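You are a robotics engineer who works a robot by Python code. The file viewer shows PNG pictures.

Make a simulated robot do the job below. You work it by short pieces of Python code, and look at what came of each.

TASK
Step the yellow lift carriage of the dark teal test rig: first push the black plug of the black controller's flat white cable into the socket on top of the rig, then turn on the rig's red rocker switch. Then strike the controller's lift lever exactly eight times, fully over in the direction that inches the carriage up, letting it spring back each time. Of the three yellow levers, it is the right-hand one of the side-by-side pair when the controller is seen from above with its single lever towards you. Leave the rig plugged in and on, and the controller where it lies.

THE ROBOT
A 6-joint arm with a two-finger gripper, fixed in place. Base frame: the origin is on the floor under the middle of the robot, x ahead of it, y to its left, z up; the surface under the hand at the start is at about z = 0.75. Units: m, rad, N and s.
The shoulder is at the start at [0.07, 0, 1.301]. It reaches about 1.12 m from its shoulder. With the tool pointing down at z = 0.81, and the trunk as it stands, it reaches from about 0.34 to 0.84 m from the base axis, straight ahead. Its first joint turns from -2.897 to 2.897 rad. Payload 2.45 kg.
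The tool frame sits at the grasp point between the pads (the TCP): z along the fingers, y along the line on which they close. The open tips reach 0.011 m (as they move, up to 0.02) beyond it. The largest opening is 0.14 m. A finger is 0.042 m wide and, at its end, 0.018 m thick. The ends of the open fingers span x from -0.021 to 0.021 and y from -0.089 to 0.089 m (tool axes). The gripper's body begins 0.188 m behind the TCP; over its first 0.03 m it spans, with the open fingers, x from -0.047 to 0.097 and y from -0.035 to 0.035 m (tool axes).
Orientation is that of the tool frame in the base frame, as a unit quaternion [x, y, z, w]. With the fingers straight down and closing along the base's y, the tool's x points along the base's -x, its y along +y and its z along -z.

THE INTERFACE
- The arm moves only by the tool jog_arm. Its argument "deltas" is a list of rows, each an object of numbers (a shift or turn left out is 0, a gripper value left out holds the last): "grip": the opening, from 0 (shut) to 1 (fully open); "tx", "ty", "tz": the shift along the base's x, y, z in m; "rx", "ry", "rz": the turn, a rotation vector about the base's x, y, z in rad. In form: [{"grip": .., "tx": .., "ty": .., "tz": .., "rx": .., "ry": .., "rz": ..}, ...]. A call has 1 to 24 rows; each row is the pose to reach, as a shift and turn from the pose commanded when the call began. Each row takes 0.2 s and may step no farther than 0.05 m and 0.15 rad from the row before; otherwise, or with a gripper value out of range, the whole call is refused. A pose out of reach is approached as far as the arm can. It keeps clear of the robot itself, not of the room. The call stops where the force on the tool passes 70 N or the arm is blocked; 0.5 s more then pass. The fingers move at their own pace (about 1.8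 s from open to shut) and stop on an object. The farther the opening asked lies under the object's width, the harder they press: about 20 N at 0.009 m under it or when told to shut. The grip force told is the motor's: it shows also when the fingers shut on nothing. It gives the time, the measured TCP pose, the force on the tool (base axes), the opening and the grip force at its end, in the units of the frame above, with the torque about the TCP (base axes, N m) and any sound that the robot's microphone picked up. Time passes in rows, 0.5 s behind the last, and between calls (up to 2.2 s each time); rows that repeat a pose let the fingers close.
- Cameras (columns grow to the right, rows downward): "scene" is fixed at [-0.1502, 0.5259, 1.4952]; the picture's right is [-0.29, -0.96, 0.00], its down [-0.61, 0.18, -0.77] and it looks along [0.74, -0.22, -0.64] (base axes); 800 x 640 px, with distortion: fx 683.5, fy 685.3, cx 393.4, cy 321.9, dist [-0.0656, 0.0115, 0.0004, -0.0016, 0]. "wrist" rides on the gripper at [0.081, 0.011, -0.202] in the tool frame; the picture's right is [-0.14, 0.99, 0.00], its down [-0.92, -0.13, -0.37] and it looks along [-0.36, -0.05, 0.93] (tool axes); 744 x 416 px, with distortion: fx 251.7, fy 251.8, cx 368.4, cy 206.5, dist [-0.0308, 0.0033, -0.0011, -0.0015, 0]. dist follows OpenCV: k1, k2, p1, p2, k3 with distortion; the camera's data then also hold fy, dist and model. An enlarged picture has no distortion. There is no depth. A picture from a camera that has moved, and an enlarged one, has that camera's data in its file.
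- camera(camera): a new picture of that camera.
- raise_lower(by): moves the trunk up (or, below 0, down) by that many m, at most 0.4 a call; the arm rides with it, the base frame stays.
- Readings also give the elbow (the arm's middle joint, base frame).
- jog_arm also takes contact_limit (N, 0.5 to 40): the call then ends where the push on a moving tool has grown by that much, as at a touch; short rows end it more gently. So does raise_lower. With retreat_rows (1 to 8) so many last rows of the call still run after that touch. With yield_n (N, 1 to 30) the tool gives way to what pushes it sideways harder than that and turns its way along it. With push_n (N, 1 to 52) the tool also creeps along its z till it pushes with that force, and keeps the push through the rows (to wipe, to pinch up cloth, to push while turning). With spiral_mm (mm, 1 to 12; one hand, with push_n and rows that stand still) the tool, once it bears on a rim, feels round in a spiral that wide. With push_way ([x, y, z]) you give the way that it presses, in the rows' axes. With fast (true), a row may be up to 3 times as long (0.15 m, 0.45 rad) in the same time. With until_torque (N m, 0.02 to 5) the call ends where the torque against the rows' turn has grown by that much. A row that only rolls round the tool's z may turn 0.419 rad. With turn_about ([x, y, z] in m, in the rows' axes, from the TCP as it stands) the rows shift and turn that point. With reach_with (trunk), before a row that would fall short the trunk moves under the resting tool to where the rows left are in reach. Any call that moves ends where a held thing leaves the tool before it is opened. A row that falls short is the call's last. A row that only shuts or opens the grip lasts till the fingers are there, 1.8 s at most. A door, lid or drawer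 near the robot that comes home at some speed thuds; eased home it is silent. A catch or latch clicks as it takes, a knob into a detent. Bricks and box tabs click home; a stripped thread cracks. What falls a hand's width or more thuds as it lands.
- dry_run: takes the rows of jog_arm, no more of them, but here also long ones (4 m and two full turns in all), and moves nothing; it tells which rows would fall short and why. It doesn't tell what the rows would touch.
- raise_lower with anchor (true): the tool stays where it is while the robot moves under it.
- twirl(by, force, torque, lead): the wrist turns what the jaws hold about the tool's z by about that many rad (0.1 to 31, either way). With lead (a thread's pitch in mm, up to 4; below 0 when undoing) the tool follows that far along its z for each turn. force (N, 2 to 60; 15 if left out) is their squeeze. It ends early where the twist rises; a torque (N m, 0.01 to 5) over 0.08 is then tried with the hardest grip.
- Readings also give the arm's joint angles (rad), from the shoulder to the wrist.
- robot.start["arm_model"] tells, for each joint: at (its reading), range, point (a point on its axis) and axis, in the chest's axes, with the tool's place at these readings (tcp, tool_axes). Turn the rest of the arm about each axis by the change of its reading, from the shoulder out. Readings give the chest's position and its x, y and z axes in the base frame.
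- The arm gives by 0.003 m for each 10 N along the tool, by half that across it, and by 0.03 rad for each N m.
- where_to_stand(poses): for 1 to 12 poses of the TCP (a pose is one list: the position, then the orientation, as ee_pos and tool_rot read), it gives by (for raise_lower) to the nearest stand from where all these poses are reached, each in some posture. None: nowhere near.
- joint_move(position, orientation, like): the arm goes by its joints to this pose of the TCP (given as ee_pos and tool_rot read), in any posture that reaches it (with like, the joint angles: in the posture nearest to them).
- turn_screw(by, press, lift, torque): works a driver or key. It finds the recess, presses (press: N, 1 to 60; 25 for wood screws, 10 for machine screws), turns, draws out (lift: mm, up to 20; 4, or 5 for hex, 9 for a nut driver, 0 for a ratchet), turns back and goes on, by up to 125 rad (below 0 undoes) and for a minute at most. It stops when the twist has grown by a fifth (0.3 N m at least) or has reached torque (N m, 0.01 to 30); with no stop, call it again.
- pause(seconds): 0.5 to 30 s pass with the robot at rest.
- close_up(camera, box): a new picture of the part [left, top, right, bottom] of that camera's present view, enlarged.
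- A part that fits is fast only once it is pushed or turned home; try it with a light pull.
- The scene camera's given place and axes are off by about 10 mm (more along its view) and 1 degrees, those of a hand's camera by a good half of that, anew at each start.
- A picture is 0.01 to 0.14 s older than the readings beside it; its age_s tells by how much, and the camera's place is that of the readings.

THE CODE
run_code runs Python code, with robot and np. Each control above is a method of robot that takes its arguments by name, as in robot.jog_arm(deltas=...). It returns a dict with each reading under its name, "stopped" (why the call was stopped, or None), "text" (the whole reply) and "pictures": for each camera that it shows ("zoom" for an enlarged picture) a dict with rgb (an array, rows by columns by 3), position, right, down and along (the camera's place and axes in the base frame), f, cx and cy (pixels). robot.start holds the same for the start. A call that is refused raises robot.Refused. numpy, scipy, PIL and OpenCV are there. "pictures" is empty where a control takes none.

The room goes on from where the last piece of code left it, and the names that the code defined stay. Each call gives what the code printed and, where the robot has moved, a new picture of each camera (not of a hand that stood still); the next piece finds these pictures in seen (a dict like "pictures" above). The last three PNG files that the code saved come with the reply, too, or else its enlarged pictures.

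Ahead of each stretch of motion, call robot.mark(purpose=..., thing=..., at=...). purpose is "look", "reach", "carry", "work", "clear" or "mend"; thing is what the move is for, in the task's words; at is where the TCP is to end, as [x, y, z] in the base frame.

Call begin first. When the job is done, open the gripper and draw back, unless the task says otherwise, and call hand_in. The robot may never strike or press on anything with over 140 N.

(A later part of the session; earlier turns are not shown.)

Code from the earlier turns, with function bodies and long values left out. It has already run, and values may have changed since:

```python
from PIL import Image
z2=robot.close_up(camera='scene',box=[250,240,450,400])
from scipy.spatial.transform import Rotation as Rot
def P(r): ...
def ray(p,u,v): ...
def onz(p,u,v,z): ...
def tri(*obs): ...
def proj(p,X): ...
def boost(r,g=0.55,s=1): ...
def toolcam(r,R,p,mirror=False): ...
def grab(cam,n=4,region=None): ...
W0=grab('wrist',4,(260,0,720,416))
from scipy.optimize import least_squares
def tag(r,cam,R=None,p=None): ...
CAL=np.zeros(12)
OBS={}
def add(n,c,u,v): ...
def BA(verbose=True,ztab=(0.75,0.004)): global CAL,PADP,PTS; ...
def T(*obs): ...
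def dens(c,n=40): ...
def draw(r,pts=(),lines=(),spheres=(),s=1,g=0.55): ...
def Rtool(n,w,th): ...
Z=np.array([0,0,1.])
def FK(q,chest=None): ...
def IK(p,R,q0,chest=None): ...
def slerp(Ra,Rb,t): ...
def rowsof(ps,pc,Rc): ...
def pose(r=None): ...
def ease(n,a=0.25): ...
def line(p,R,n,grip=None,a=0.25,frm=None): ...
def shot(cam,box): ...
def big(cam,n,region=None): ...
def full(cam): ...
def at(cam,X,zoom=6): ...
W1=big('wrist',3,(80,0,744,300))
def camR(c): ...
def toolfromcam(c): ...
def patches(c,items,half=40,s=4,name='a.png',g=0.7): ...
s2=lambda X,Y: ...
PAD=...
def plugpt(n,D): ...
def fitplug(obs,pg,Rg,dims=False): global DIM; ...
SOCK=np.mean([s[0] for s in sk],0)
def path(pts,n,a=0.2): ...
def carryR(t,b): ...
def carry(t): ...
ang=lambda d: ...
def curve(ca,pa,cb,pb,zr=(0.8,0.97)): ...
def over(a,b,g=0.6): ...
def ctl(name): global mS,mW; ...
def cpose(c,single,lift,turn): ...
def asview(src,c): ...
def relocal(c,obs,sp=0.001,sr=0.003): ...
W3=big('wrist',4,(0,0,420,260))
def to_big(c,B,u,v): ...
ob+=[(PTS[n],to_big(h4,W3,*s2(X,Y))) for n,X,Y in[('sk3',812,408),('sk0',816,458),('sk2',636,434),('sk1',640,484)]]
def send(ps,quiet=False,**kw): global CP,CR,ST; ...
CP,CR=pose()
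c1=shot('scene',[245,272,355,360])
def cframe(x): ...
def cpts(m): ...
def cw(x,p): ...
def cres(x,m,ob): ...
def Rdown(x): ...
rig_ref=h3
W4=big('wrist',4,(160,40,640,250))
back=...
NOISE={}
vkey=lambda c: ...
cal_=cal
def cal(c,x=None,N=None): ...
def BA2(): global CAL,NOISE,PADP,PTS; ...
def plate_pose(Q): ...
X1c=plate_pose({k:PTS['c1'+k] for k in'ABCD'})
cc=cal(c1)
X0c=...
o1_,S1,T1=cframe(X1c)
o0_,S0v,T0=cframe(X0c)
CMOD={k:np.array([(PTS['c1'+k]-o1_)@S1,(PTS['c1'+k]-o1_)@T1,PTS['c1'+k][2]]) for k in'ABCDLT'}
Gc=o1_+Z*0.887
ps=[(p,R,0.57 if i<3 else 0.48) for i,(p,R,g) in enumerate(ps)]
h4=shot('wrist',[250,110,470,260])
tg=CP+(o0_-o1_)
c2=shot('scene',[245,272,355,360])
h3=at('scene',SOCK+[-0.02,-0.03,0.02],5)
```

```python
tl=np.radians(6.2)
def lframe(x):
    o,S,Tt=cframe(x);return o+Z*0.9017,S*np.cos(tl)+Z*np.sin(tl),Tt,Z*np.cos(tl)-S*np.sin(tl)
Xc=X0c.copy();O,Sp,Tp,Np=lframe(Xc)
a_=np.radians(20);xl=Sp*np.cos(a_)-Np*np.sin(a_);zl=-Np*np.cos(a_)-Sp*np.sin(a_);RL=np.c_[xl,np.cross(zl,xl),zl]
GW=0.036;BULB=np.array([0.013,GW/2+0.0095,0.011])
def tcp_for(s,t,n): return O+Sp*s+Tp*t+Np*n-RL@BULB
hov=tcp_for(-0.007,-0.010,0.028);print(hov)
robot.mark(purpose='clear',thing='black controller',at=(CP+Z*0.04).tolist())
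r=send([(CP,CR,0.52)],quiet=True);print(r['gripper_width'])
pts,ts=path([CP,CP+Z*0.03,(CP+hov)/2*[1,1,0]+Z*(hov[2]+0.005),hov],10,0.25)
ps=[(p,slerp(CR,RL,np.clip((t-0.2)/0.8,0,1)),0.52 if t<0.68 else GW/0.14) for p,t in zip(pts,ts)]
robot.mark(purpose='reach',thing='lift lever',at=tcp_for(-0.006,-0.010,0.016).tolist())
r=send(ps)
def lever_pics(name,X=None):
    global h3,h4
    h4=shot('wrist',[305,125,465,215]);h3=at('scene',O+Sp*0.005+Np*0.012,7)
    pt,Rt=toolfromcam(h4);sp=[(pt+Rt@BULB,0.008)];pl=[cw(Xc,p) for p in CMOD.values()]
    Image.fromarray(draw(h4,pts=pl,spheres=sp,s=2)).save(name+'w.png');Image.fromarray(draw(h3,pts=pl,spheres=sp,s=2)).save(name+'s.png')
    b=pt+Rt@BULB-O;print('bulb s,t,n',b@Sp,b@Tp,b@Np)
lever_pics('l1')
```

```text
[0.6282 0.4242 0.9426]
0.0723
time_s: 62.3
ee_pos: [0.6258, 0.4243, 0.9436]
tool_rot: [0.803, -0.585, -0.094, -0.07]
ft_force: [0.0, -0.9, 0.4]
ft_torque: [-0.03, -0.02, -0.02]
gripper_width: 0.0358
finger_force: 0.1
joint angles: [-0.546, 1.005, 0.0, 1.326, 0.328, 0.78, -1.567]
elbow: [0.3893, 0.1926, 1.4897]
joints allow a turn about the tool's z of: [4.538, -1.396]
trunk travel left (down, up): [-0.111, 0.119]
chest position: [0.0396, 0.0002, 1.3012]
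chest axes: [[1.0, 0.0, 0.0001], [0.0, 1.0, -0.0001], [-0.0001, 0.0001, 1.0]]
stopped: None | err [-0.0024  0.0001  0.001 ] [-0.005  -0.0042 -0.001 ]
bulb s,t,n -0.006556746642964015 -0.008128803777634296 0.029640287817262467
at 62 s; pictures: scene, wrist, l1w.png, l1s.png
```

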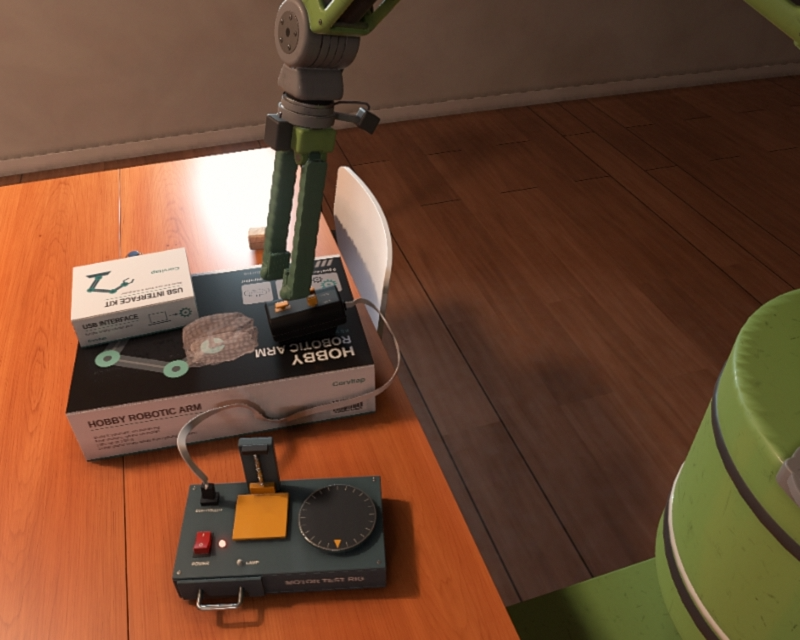

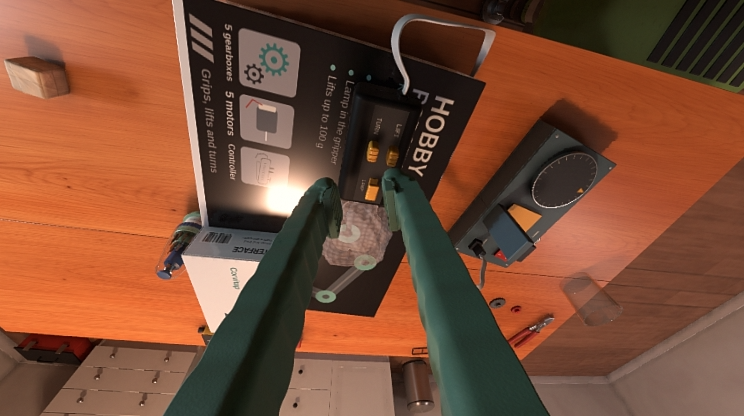

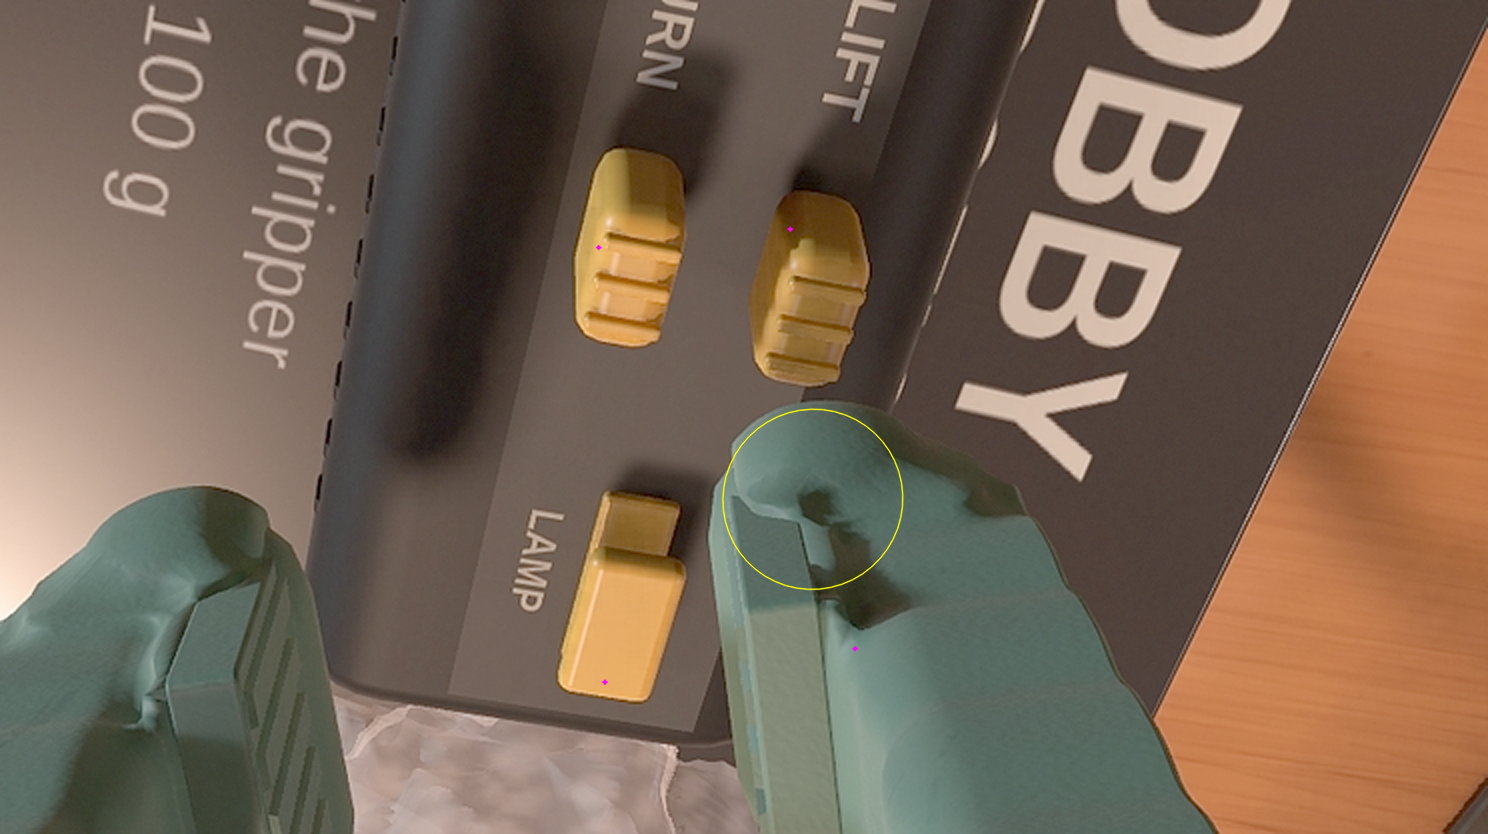

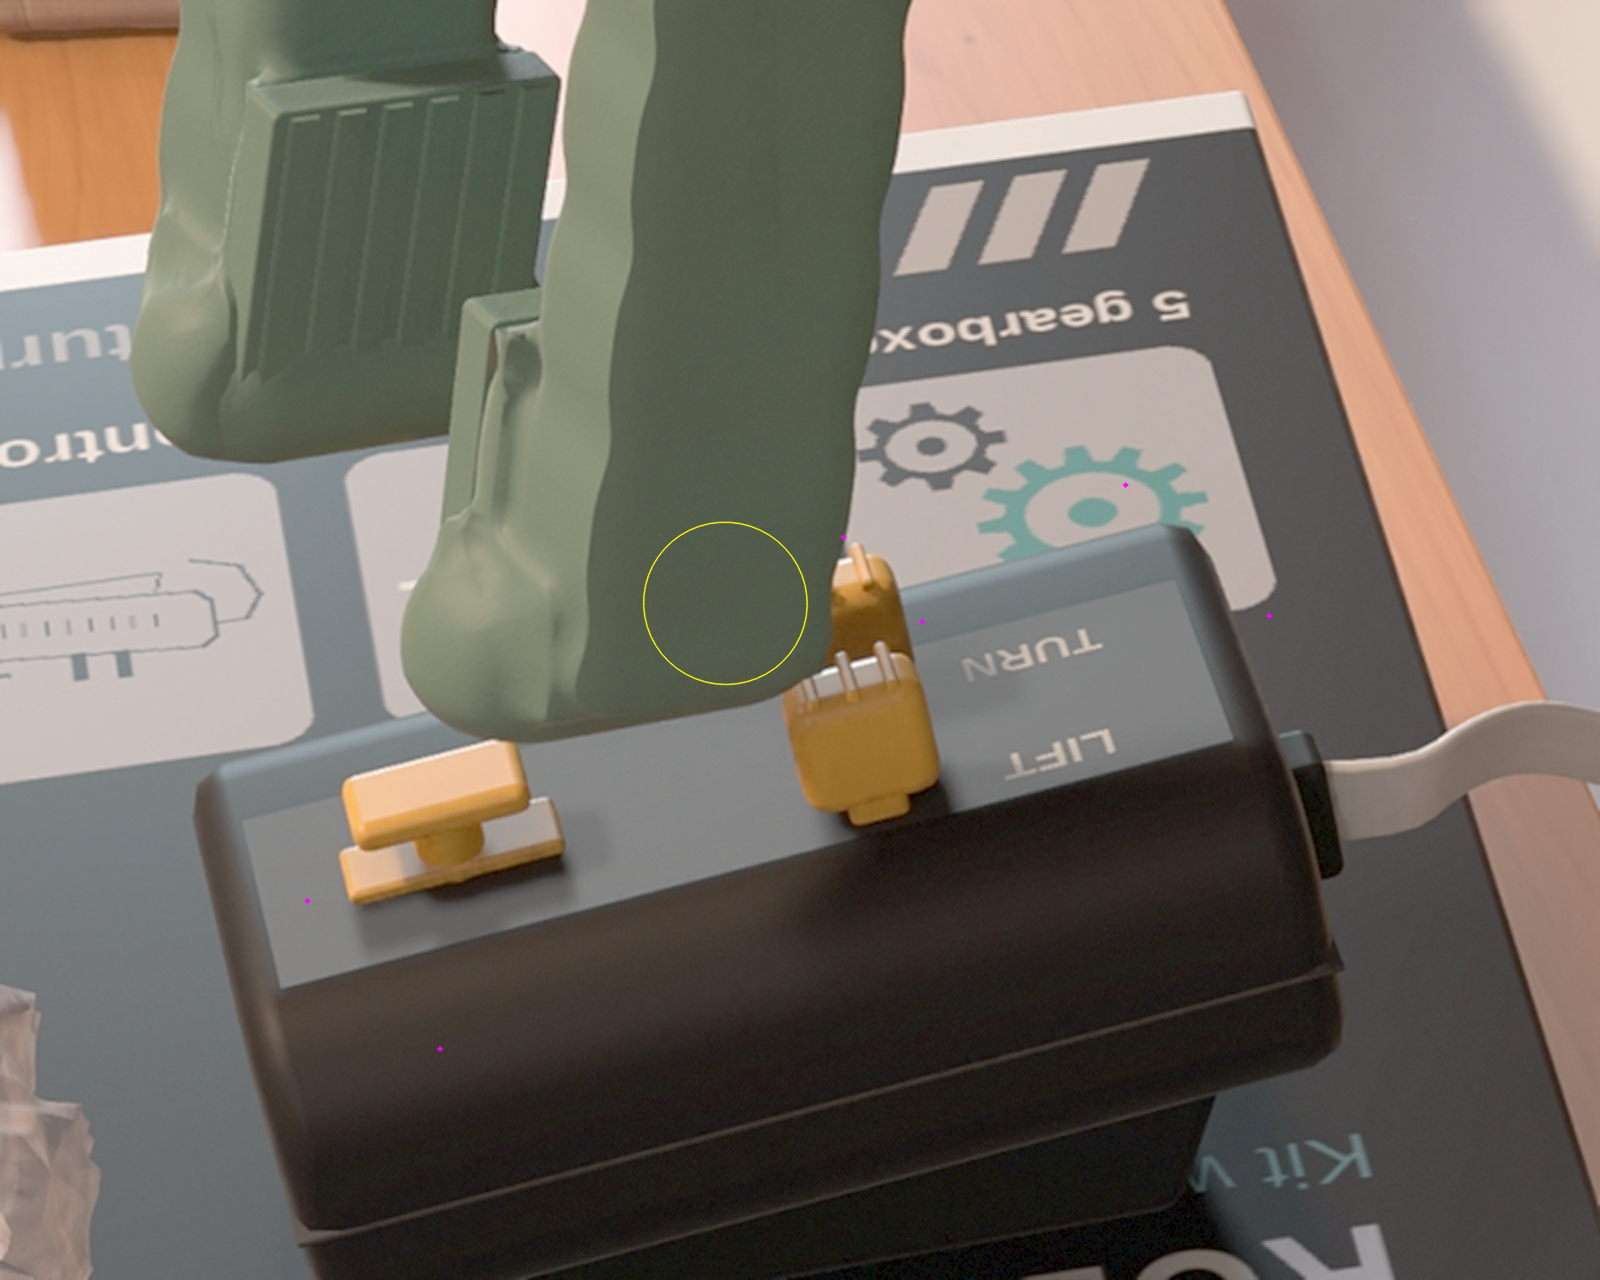

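```python
h3a=h3;h3=at('scene',O+Sp*0.005+Np*0.012,7)
def scene_pose(c,pix):
    cc=cal(c);Q={k:onz(cc,*s2(u,v),CMOD[k][2]) for k,u,v in pix}
    s=least_squares(lambda x:np.concatenate([(cw(x,CMOD[k])-Q[k])[:2] for k in Q]),Xc);print('pose',s.x[:2],np.degrees(s.x[2]),'vs start',s.x[:2]-X0c[:2],np.degrees(s.x[2]-X0c[2]),'res',np.abs(s.fun).max());return s.x
Xc=scene_pose(h3a,[('A',1234,742),('B',1174,580),('C',282,988),('D',243,823),('L',847,676)])
cs_=shot('scene',[160,270,420,510]);cw_=shot('wrist',[350,0,560,118])
Image.fromarray(over(h3a,h3)).save('s1.png');Image.fromarray(boost(cs_,0.65,2)).save('s2.png');Image.fromarray(boost(cw_,0.6,2)).save('s3.png')
```

```text
pose [0.6154 0.4061] -91.80953709682989 vs start [-0.0022  0.0063] -19.704219917207467 res 0.000492794041006106
at 62 s; pictures: s1.png, s2.png, s3.png
```

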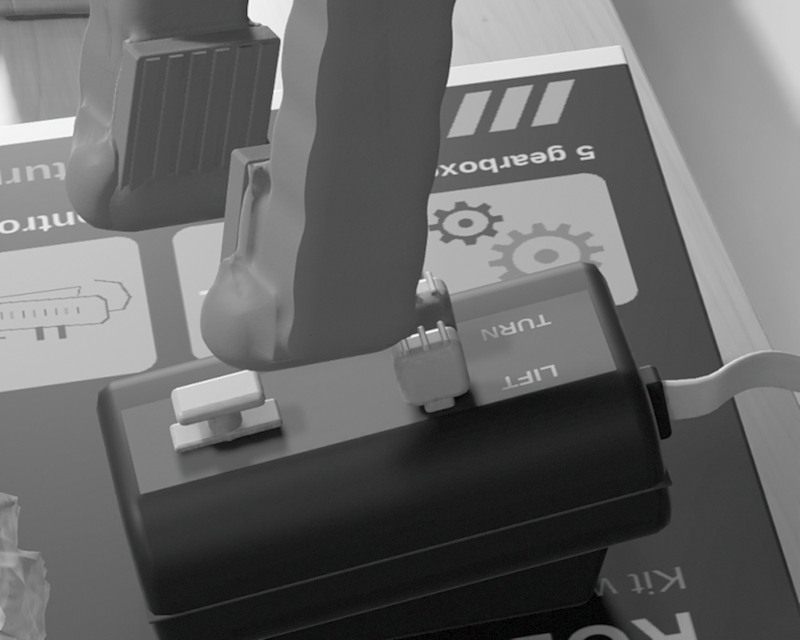

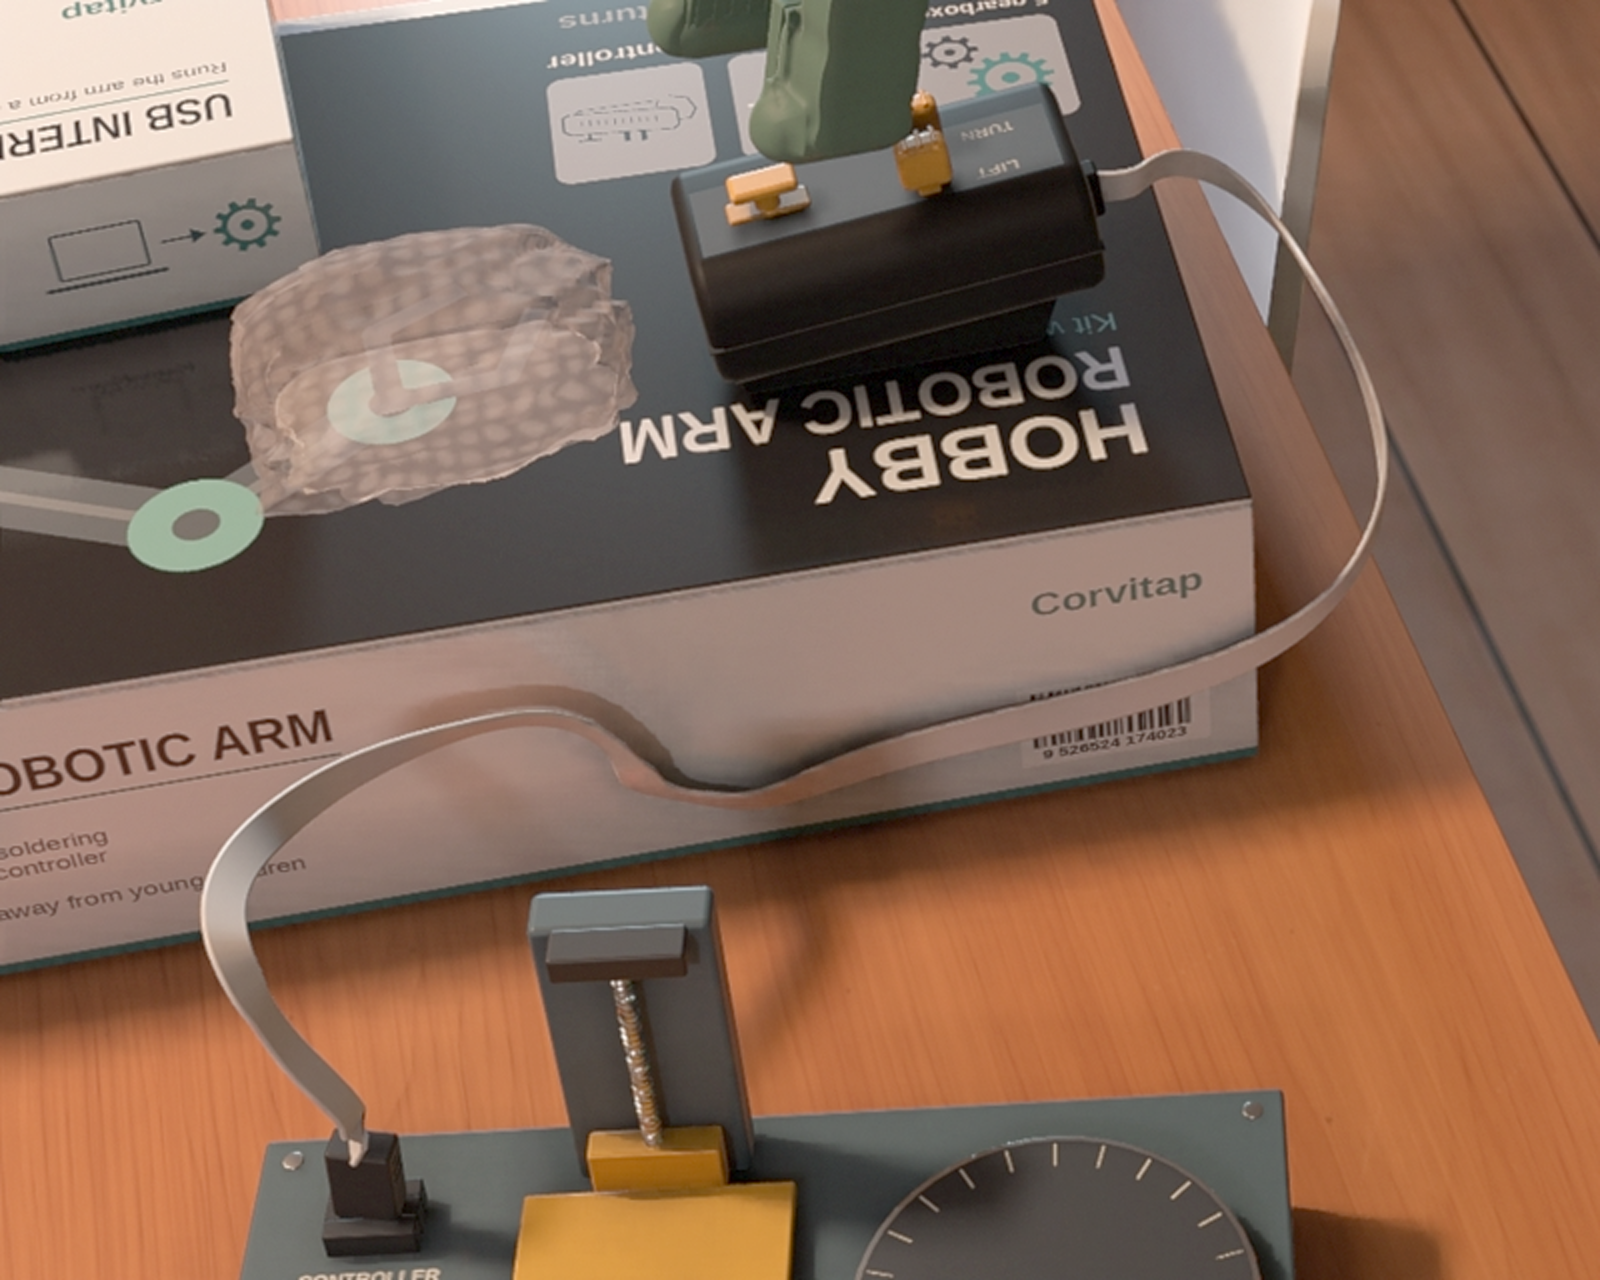

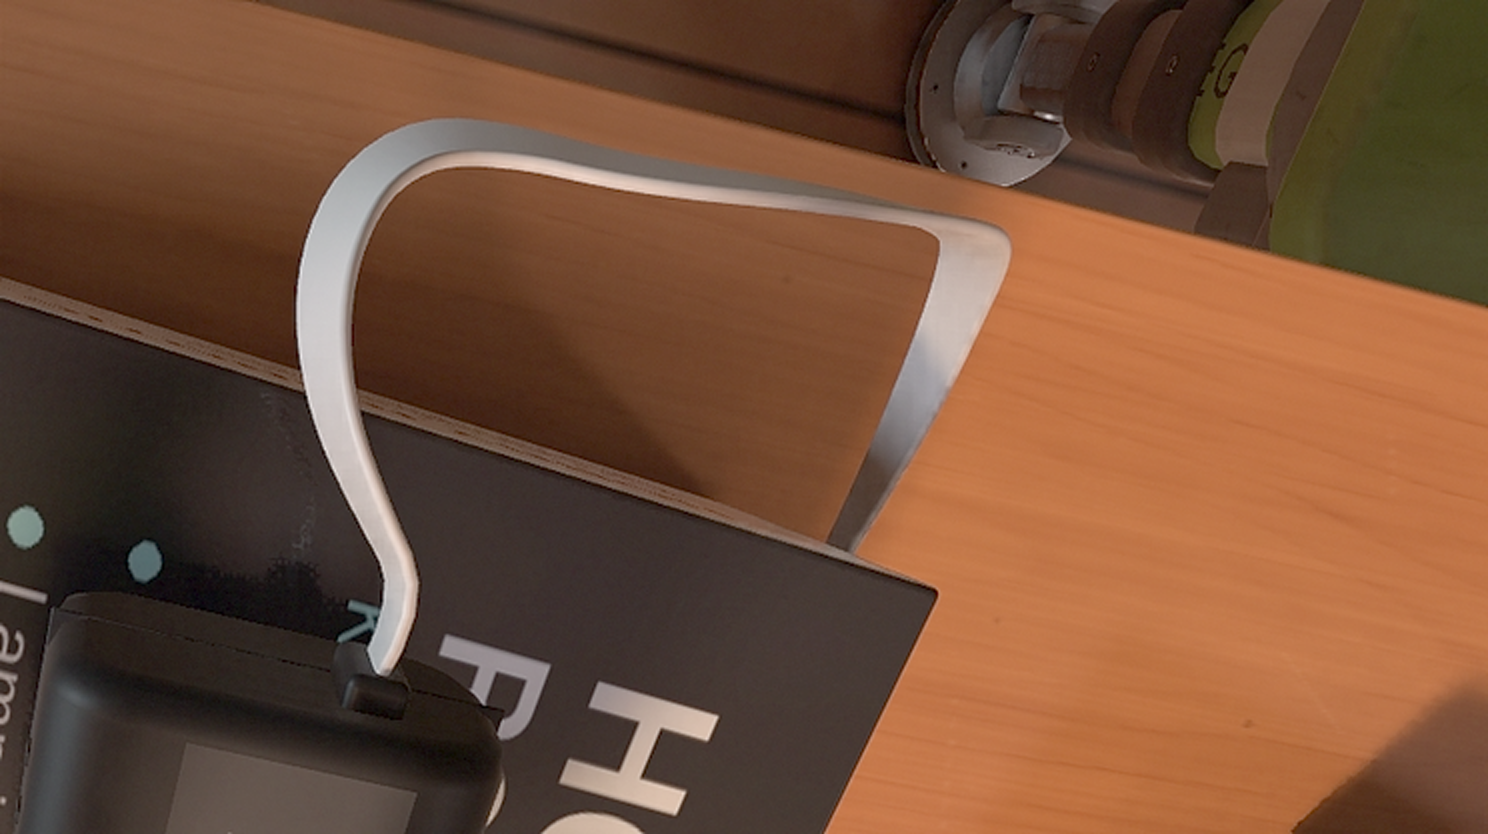

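```python
CMOD['L']=np.array([0.0117,-0.0085,0.9195]);CMOD['T']=np.array([0.0117,0.0085,0.9195])
def locate(cw_,wobs,cs_,sobs):
    c0=cal(cw_);pt,Rt=toolfromcam(cw_);cs=cal(cs_)
    def f(x):
        dR=Rot.from_rotvec(x[3:]).as_matrix();c=dict(c0);c['position']=pt+x[:3]+dR@(c0['position']-pt)
        for k in('right','down','along'): c[k]=dR@c0[k]
        r=[x[:3]/0.0015,x[3:]/0.003]+[(proj(c,cw(Xc,CMOD[k]))-s2(u,v))/c['f']/0.0015 for k,u,v in wobs]
        r+=[(proj(cs,pt+x[:3]+dR@Rt@np.array([sx*0.0155,sy*0.0197,-0.026]))-s2(u,v))/cs['f']/0.0004 for sx,sy,u,v in sobs]
        return np.concatenate(r)
    s=least_squares(f,np.zeros(6),x_scale=0.001);print('fix',s.x,s.fun[6:].round(1))
    return pt+s.x[:3],Rot.from_rotvec(s.x[3:]).as_matrix()@Rt
def setframe():
    global O,Sp,Tp,Np,RL
    O,Sp,Tp,Np=lframe(Xc);xl=Sp*np.cos(a_)-Np*np.sin(a_);zl=-Np*np.cos(a_)-Sp*np.sin(a_);RL=np.c_[xl,np.cross(zl,xl),zl]
setframe()
stn=lambda X:np.array([(X-O)@Sp,(X-O)@Tp,(X-O)@Np])
pt,Rt=locate(h4,[('D',447,692),('C',693,731),('L',816,329),('T',631,290)],h3a,[(-1,-1,273,119),(1,-1,560,80),(-1,1,463,300)])
print('true',pt,'cmd-true',CP-pt,'bulb',stn(pt+Rt@BULB),'lever',stn(cw(Xc,CMOD['L'])))
# lever side outline from the scene view, on the plane t=-0.0125
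def onT(c,u,v,t):
    o,d=ray(cal(c),*s2(u,v));return stn(o+d*(t-(o-O)@Tp)/(d@Tp))
for n,u,v,t in[('stem near L',851,826,-0.0112),('stem near R',909,813,-0.0112),('rear edge',789,745,-0.008),('front edge',934,735,-0.011),('bottom',870,800,-0.012),('lamp top front',520,770,-0.002)]: print(n,onT(h3a,u,v,t))
```

```text
fix [-0.002   0.0008 -0.0019  0.      0.002   0.0004] [ 0.6  0.7  0.4  0.4 -0.2 -1.4 -0.2 -0.1  0.8 -0.8 -1.6 -0.7  1.8  1.2]
true [0.628  0.4254 0.9423] cmd-true [ 0.0001 -0.0012  0.0002] bulb [ 0.002  -0.0105  0.0268] lever [ 0.0136 -0.0085  0.0164]
stem near L [ 0.0098 -0.0112 -0.0005]
stem near R [ 0.0157 -0.0112 -0.0007]
rear edge [ 0.0058 -0.008   0.009 ]
front edge [ 0.0199 -0.011   0.008 ]
bottom [ 0.0122 -0.012   0.0028]
lamp top front [-0.0206 -0.002   0.0098]
at 62 s; pictures: none, as the robot has not moved
```

```python
off=np.array([0.0001,-0.0008,0.0002])
b0=CP+CR@BULB
B=lambda s,t,n:O+Sp*s+Tp*t+Np*n+off
pts,ts=path([b0,B(-0.0055,-0.010,0.025),B(-0.007,-0.0098,0.016)],7,0.3)
ps=[]
for p,t in zip(pts,ts):
    R=slerp(CR,RL,min(1,t/0.7));ps.append((p-R@BULB,R))
robot.mark(purpose='reach',thing='lift lever',at=ps[-1][0].tolist())
r=send(ps)
lever_pics('l2')
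```

```text
time_s: 64.0
ee_pos: [0.6329, 0.4238, 0.9328]
tool_rot: [-0.691, 0.713, 0.083, 0.085]
ft_force: [-0.4, 0.4, -0.4]
ft_torque: [-0.02, 0.0, -0.03]
gripper_width: 0.0358
finger_force: 0.1
joint angles: [-0.555, 0.986, 0.0, 1.408, 0.335, 0.642, -1.244]
elbow: [0.3846, 0.1994, 1.497]
joints allow a turn about the tool's z of: [4.189, -1.745]
trunk travel left (down, up): [-0.111, 0.119]
chest position: [0.0399, 0.0, 1.3012]
chest axes: [[1.0, 0.0, -0.0001], [0.0, 1.0, 0.0], [0.0001, 0.0, 1.0]]
stopped: None | err [-0.0009  0.0004  0.002 ] [-0.0027  0.001   0.0004]
bulb s,t,n -0.00626259681382335 -0.008968104609494435 0.016514253747158574
at 64 s; pictures: scene, wrist, l2w.png, l2s.png
```

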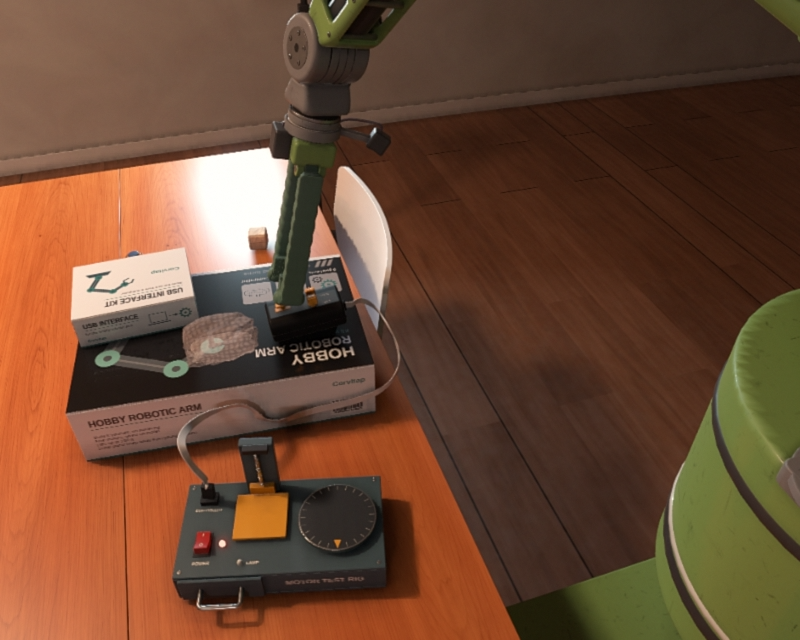

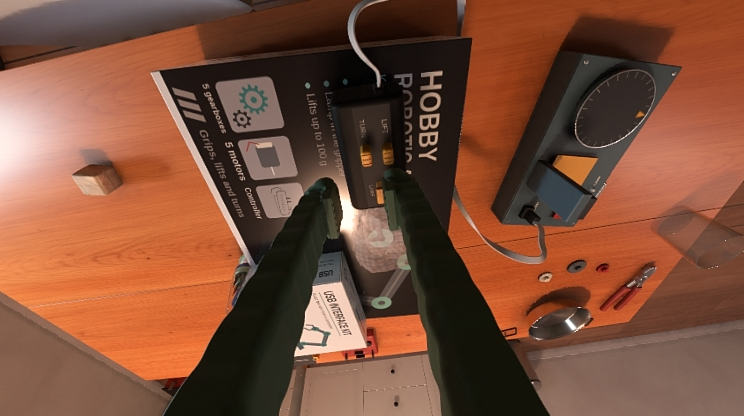

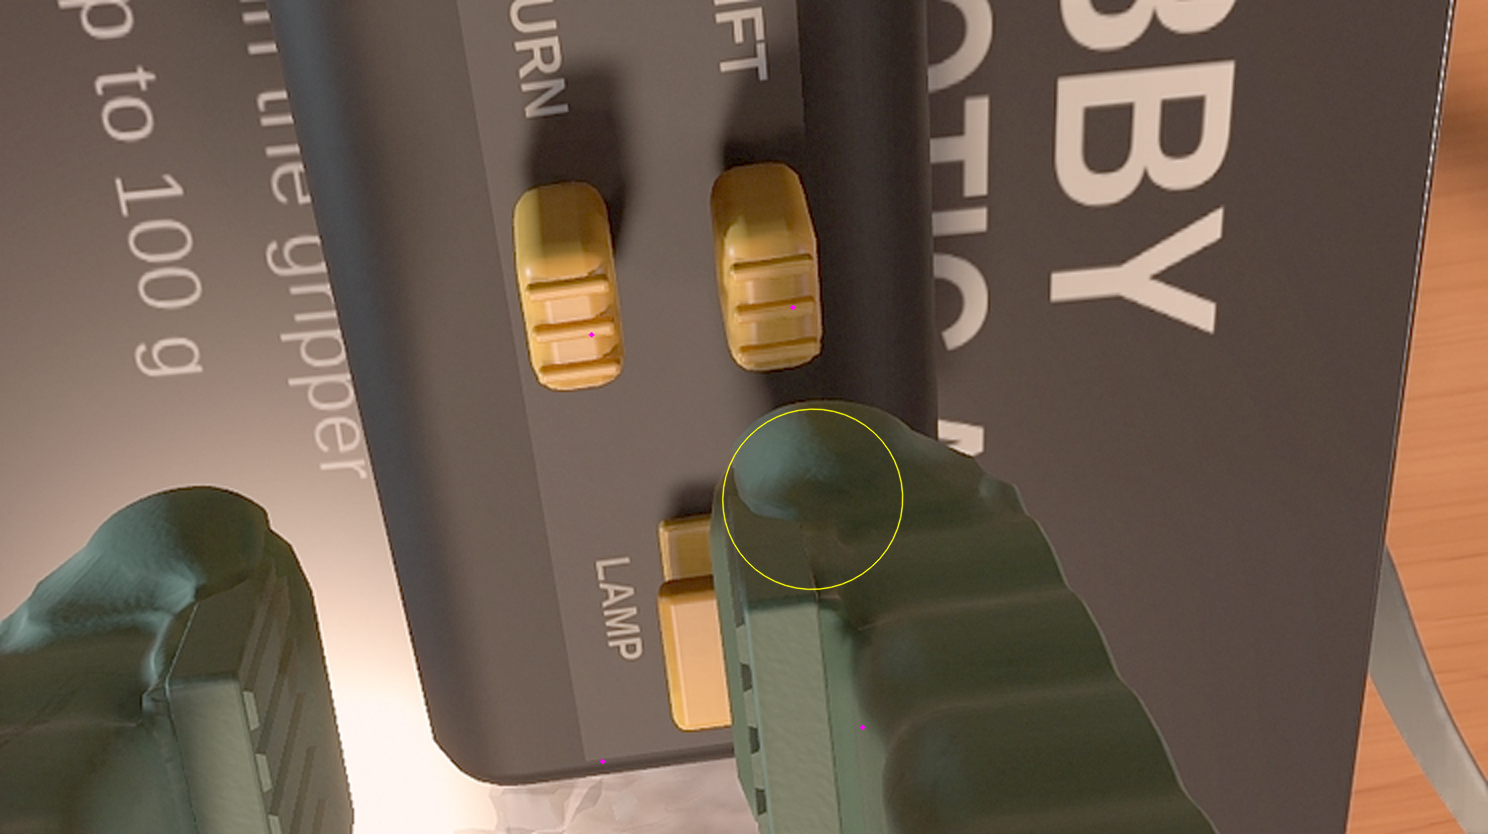

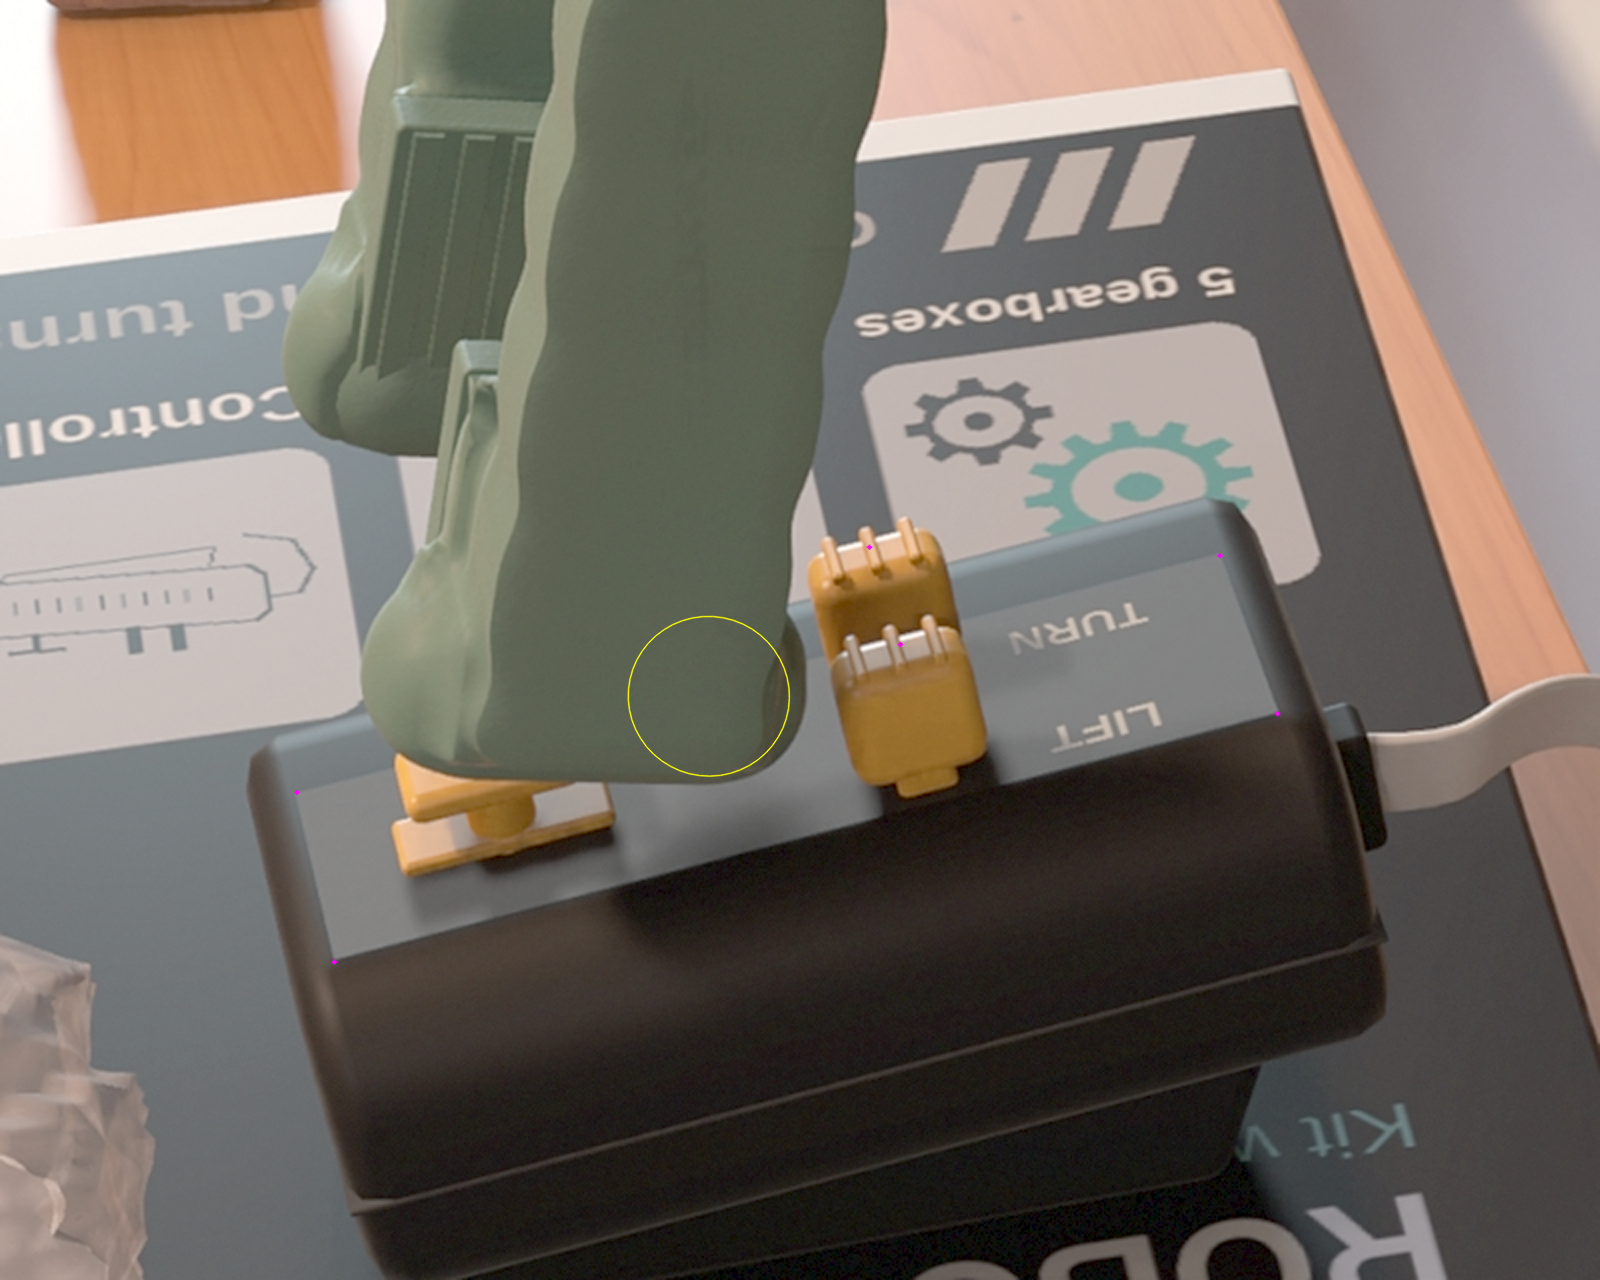

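```python
RBOX=[215,425,315,505];RB2=[170,420,400,604];CBOX=[255,262,369,353]
car=[shot('scene',RB2)];ctr=[shot('scene',CBOX)]
HOME=CP.copy()
def strike(d,home=None):
    h=HOME if home is None else home
    return [(h+Sp*d*0.5,RL),(h+Sp*d,RL),(h+Sp*d,RL),(h+Sp*d*0.35,RL),(h,RL)]
robot.mark(purpose='work',thing='lift lever',at=(HOME+Sp*0.0125).tolist())
r=send(strike(0.0125))
def after(name):
    car.append(shot('scene',RB2));ctr.append(shot('scene',CBOX))
    Image.fromarray(np.hstack([over(car[-2],car[-1]),over(ctr[-2],ctr[-1])])).save(name+'.png')
    Image.fromarray(boost(shot('wrist',[305,125,465,215]))).save(name+'w.png')
after('k1')
```

```text
time_s: 65.3
ee_pos: [0.6323, 0.4235, 0.931]
tool_rot: [-0.691, 0.713, 0.083, 0.085]
ft_force: [-0.1, -0.3, -0.6]
ft_torque: [-0.02, 0.03, 0.0]
gripper_width: 0.0358
finger_force: 0.1
joint angles: [-0.557, 0.986, 0.0, 1.407, 0.333, 0.642, -1.243]
elbow: [0.382, 0.196, 1.4956]
joints allow a turn about the tool's z of: [4.189, -1.745]
trunk travel left (down, up): [-0.111, 0.119]
chest position: [0.0396, 0.0001, 1.3012]
chest axes: [[1.0, 0.0, 0.0001], [0.0, 1.0, -0.0001], [-0.0001, 0.0001, 1.0]]
stopped: None | err [-0.0015  0.0001  0.0002] [-0.0027  0.001   0.0004]
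at 65 s; pictures: scene, wrist, k1.png, k1w.png
```

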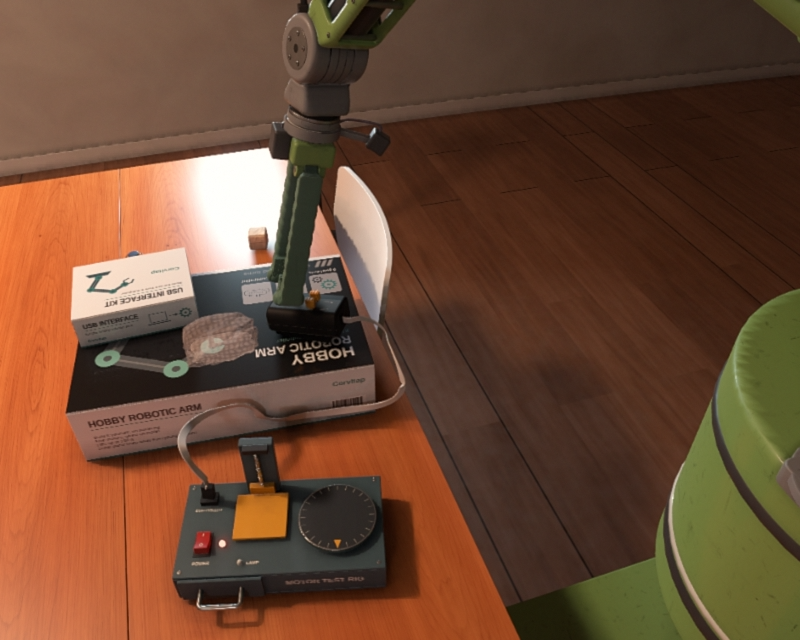

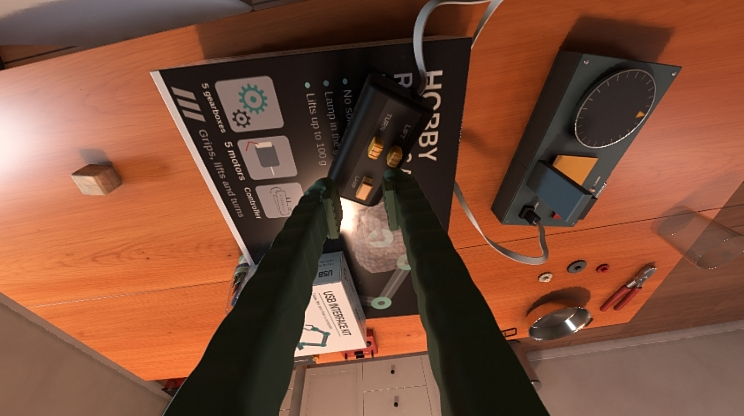

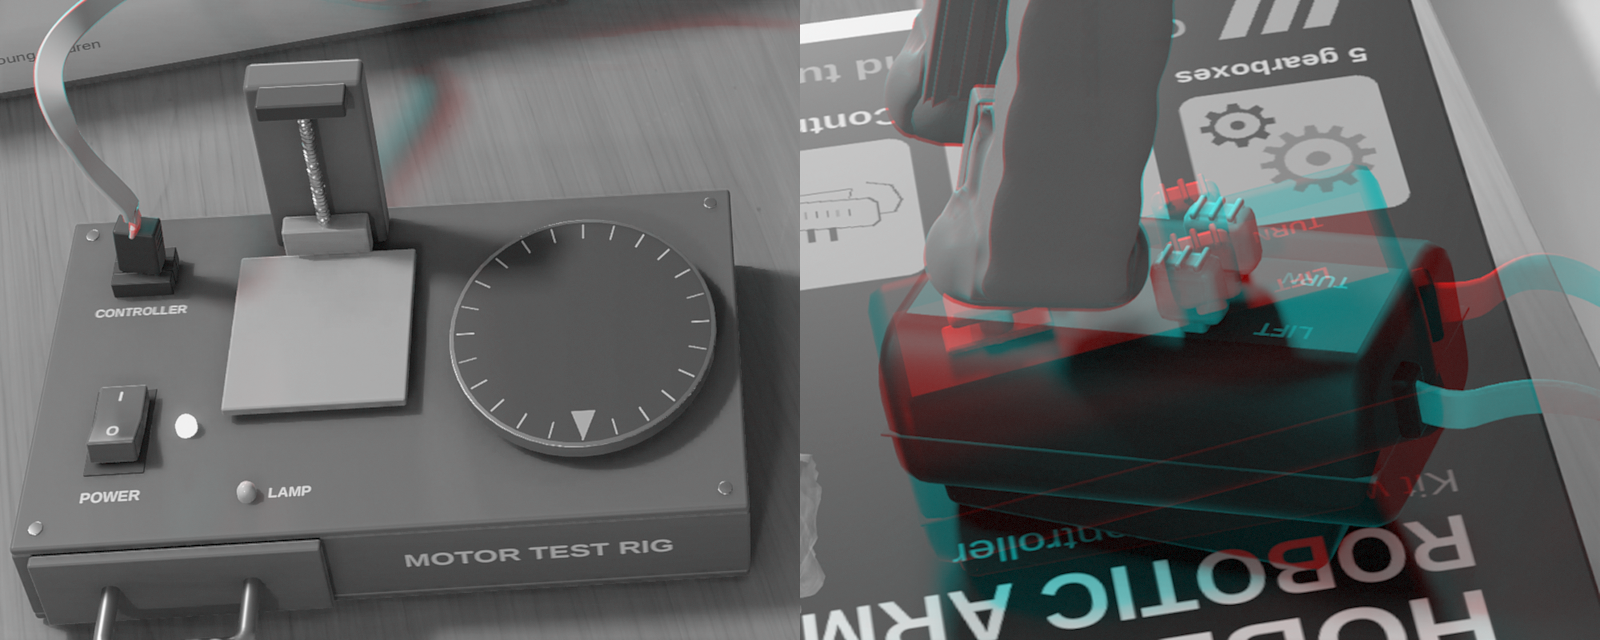

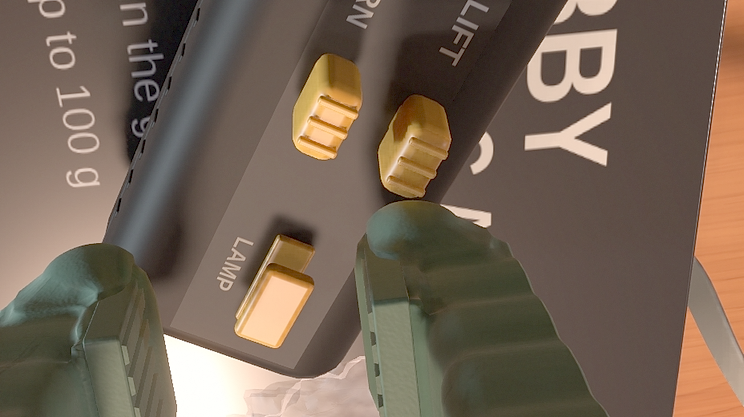

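```python
Image.fromarray(boost(shot('scene',CBOX),0.55,2)).save('t1.png')
cs2=shot('scene',[160,270,420,510]);Image.fromarray(boost(cs2,0.65,2)).save('t2.png')
c=shot('scene',RB2);Image.fromarray(over(car[0],c)).save('t3.png')
print(robot.camera(camera='scene')['text'])
import os;print(os.cpu_count())
```

```text
taken
2
at 65 s; pictures: t1.png, t2.png, t3.png
```

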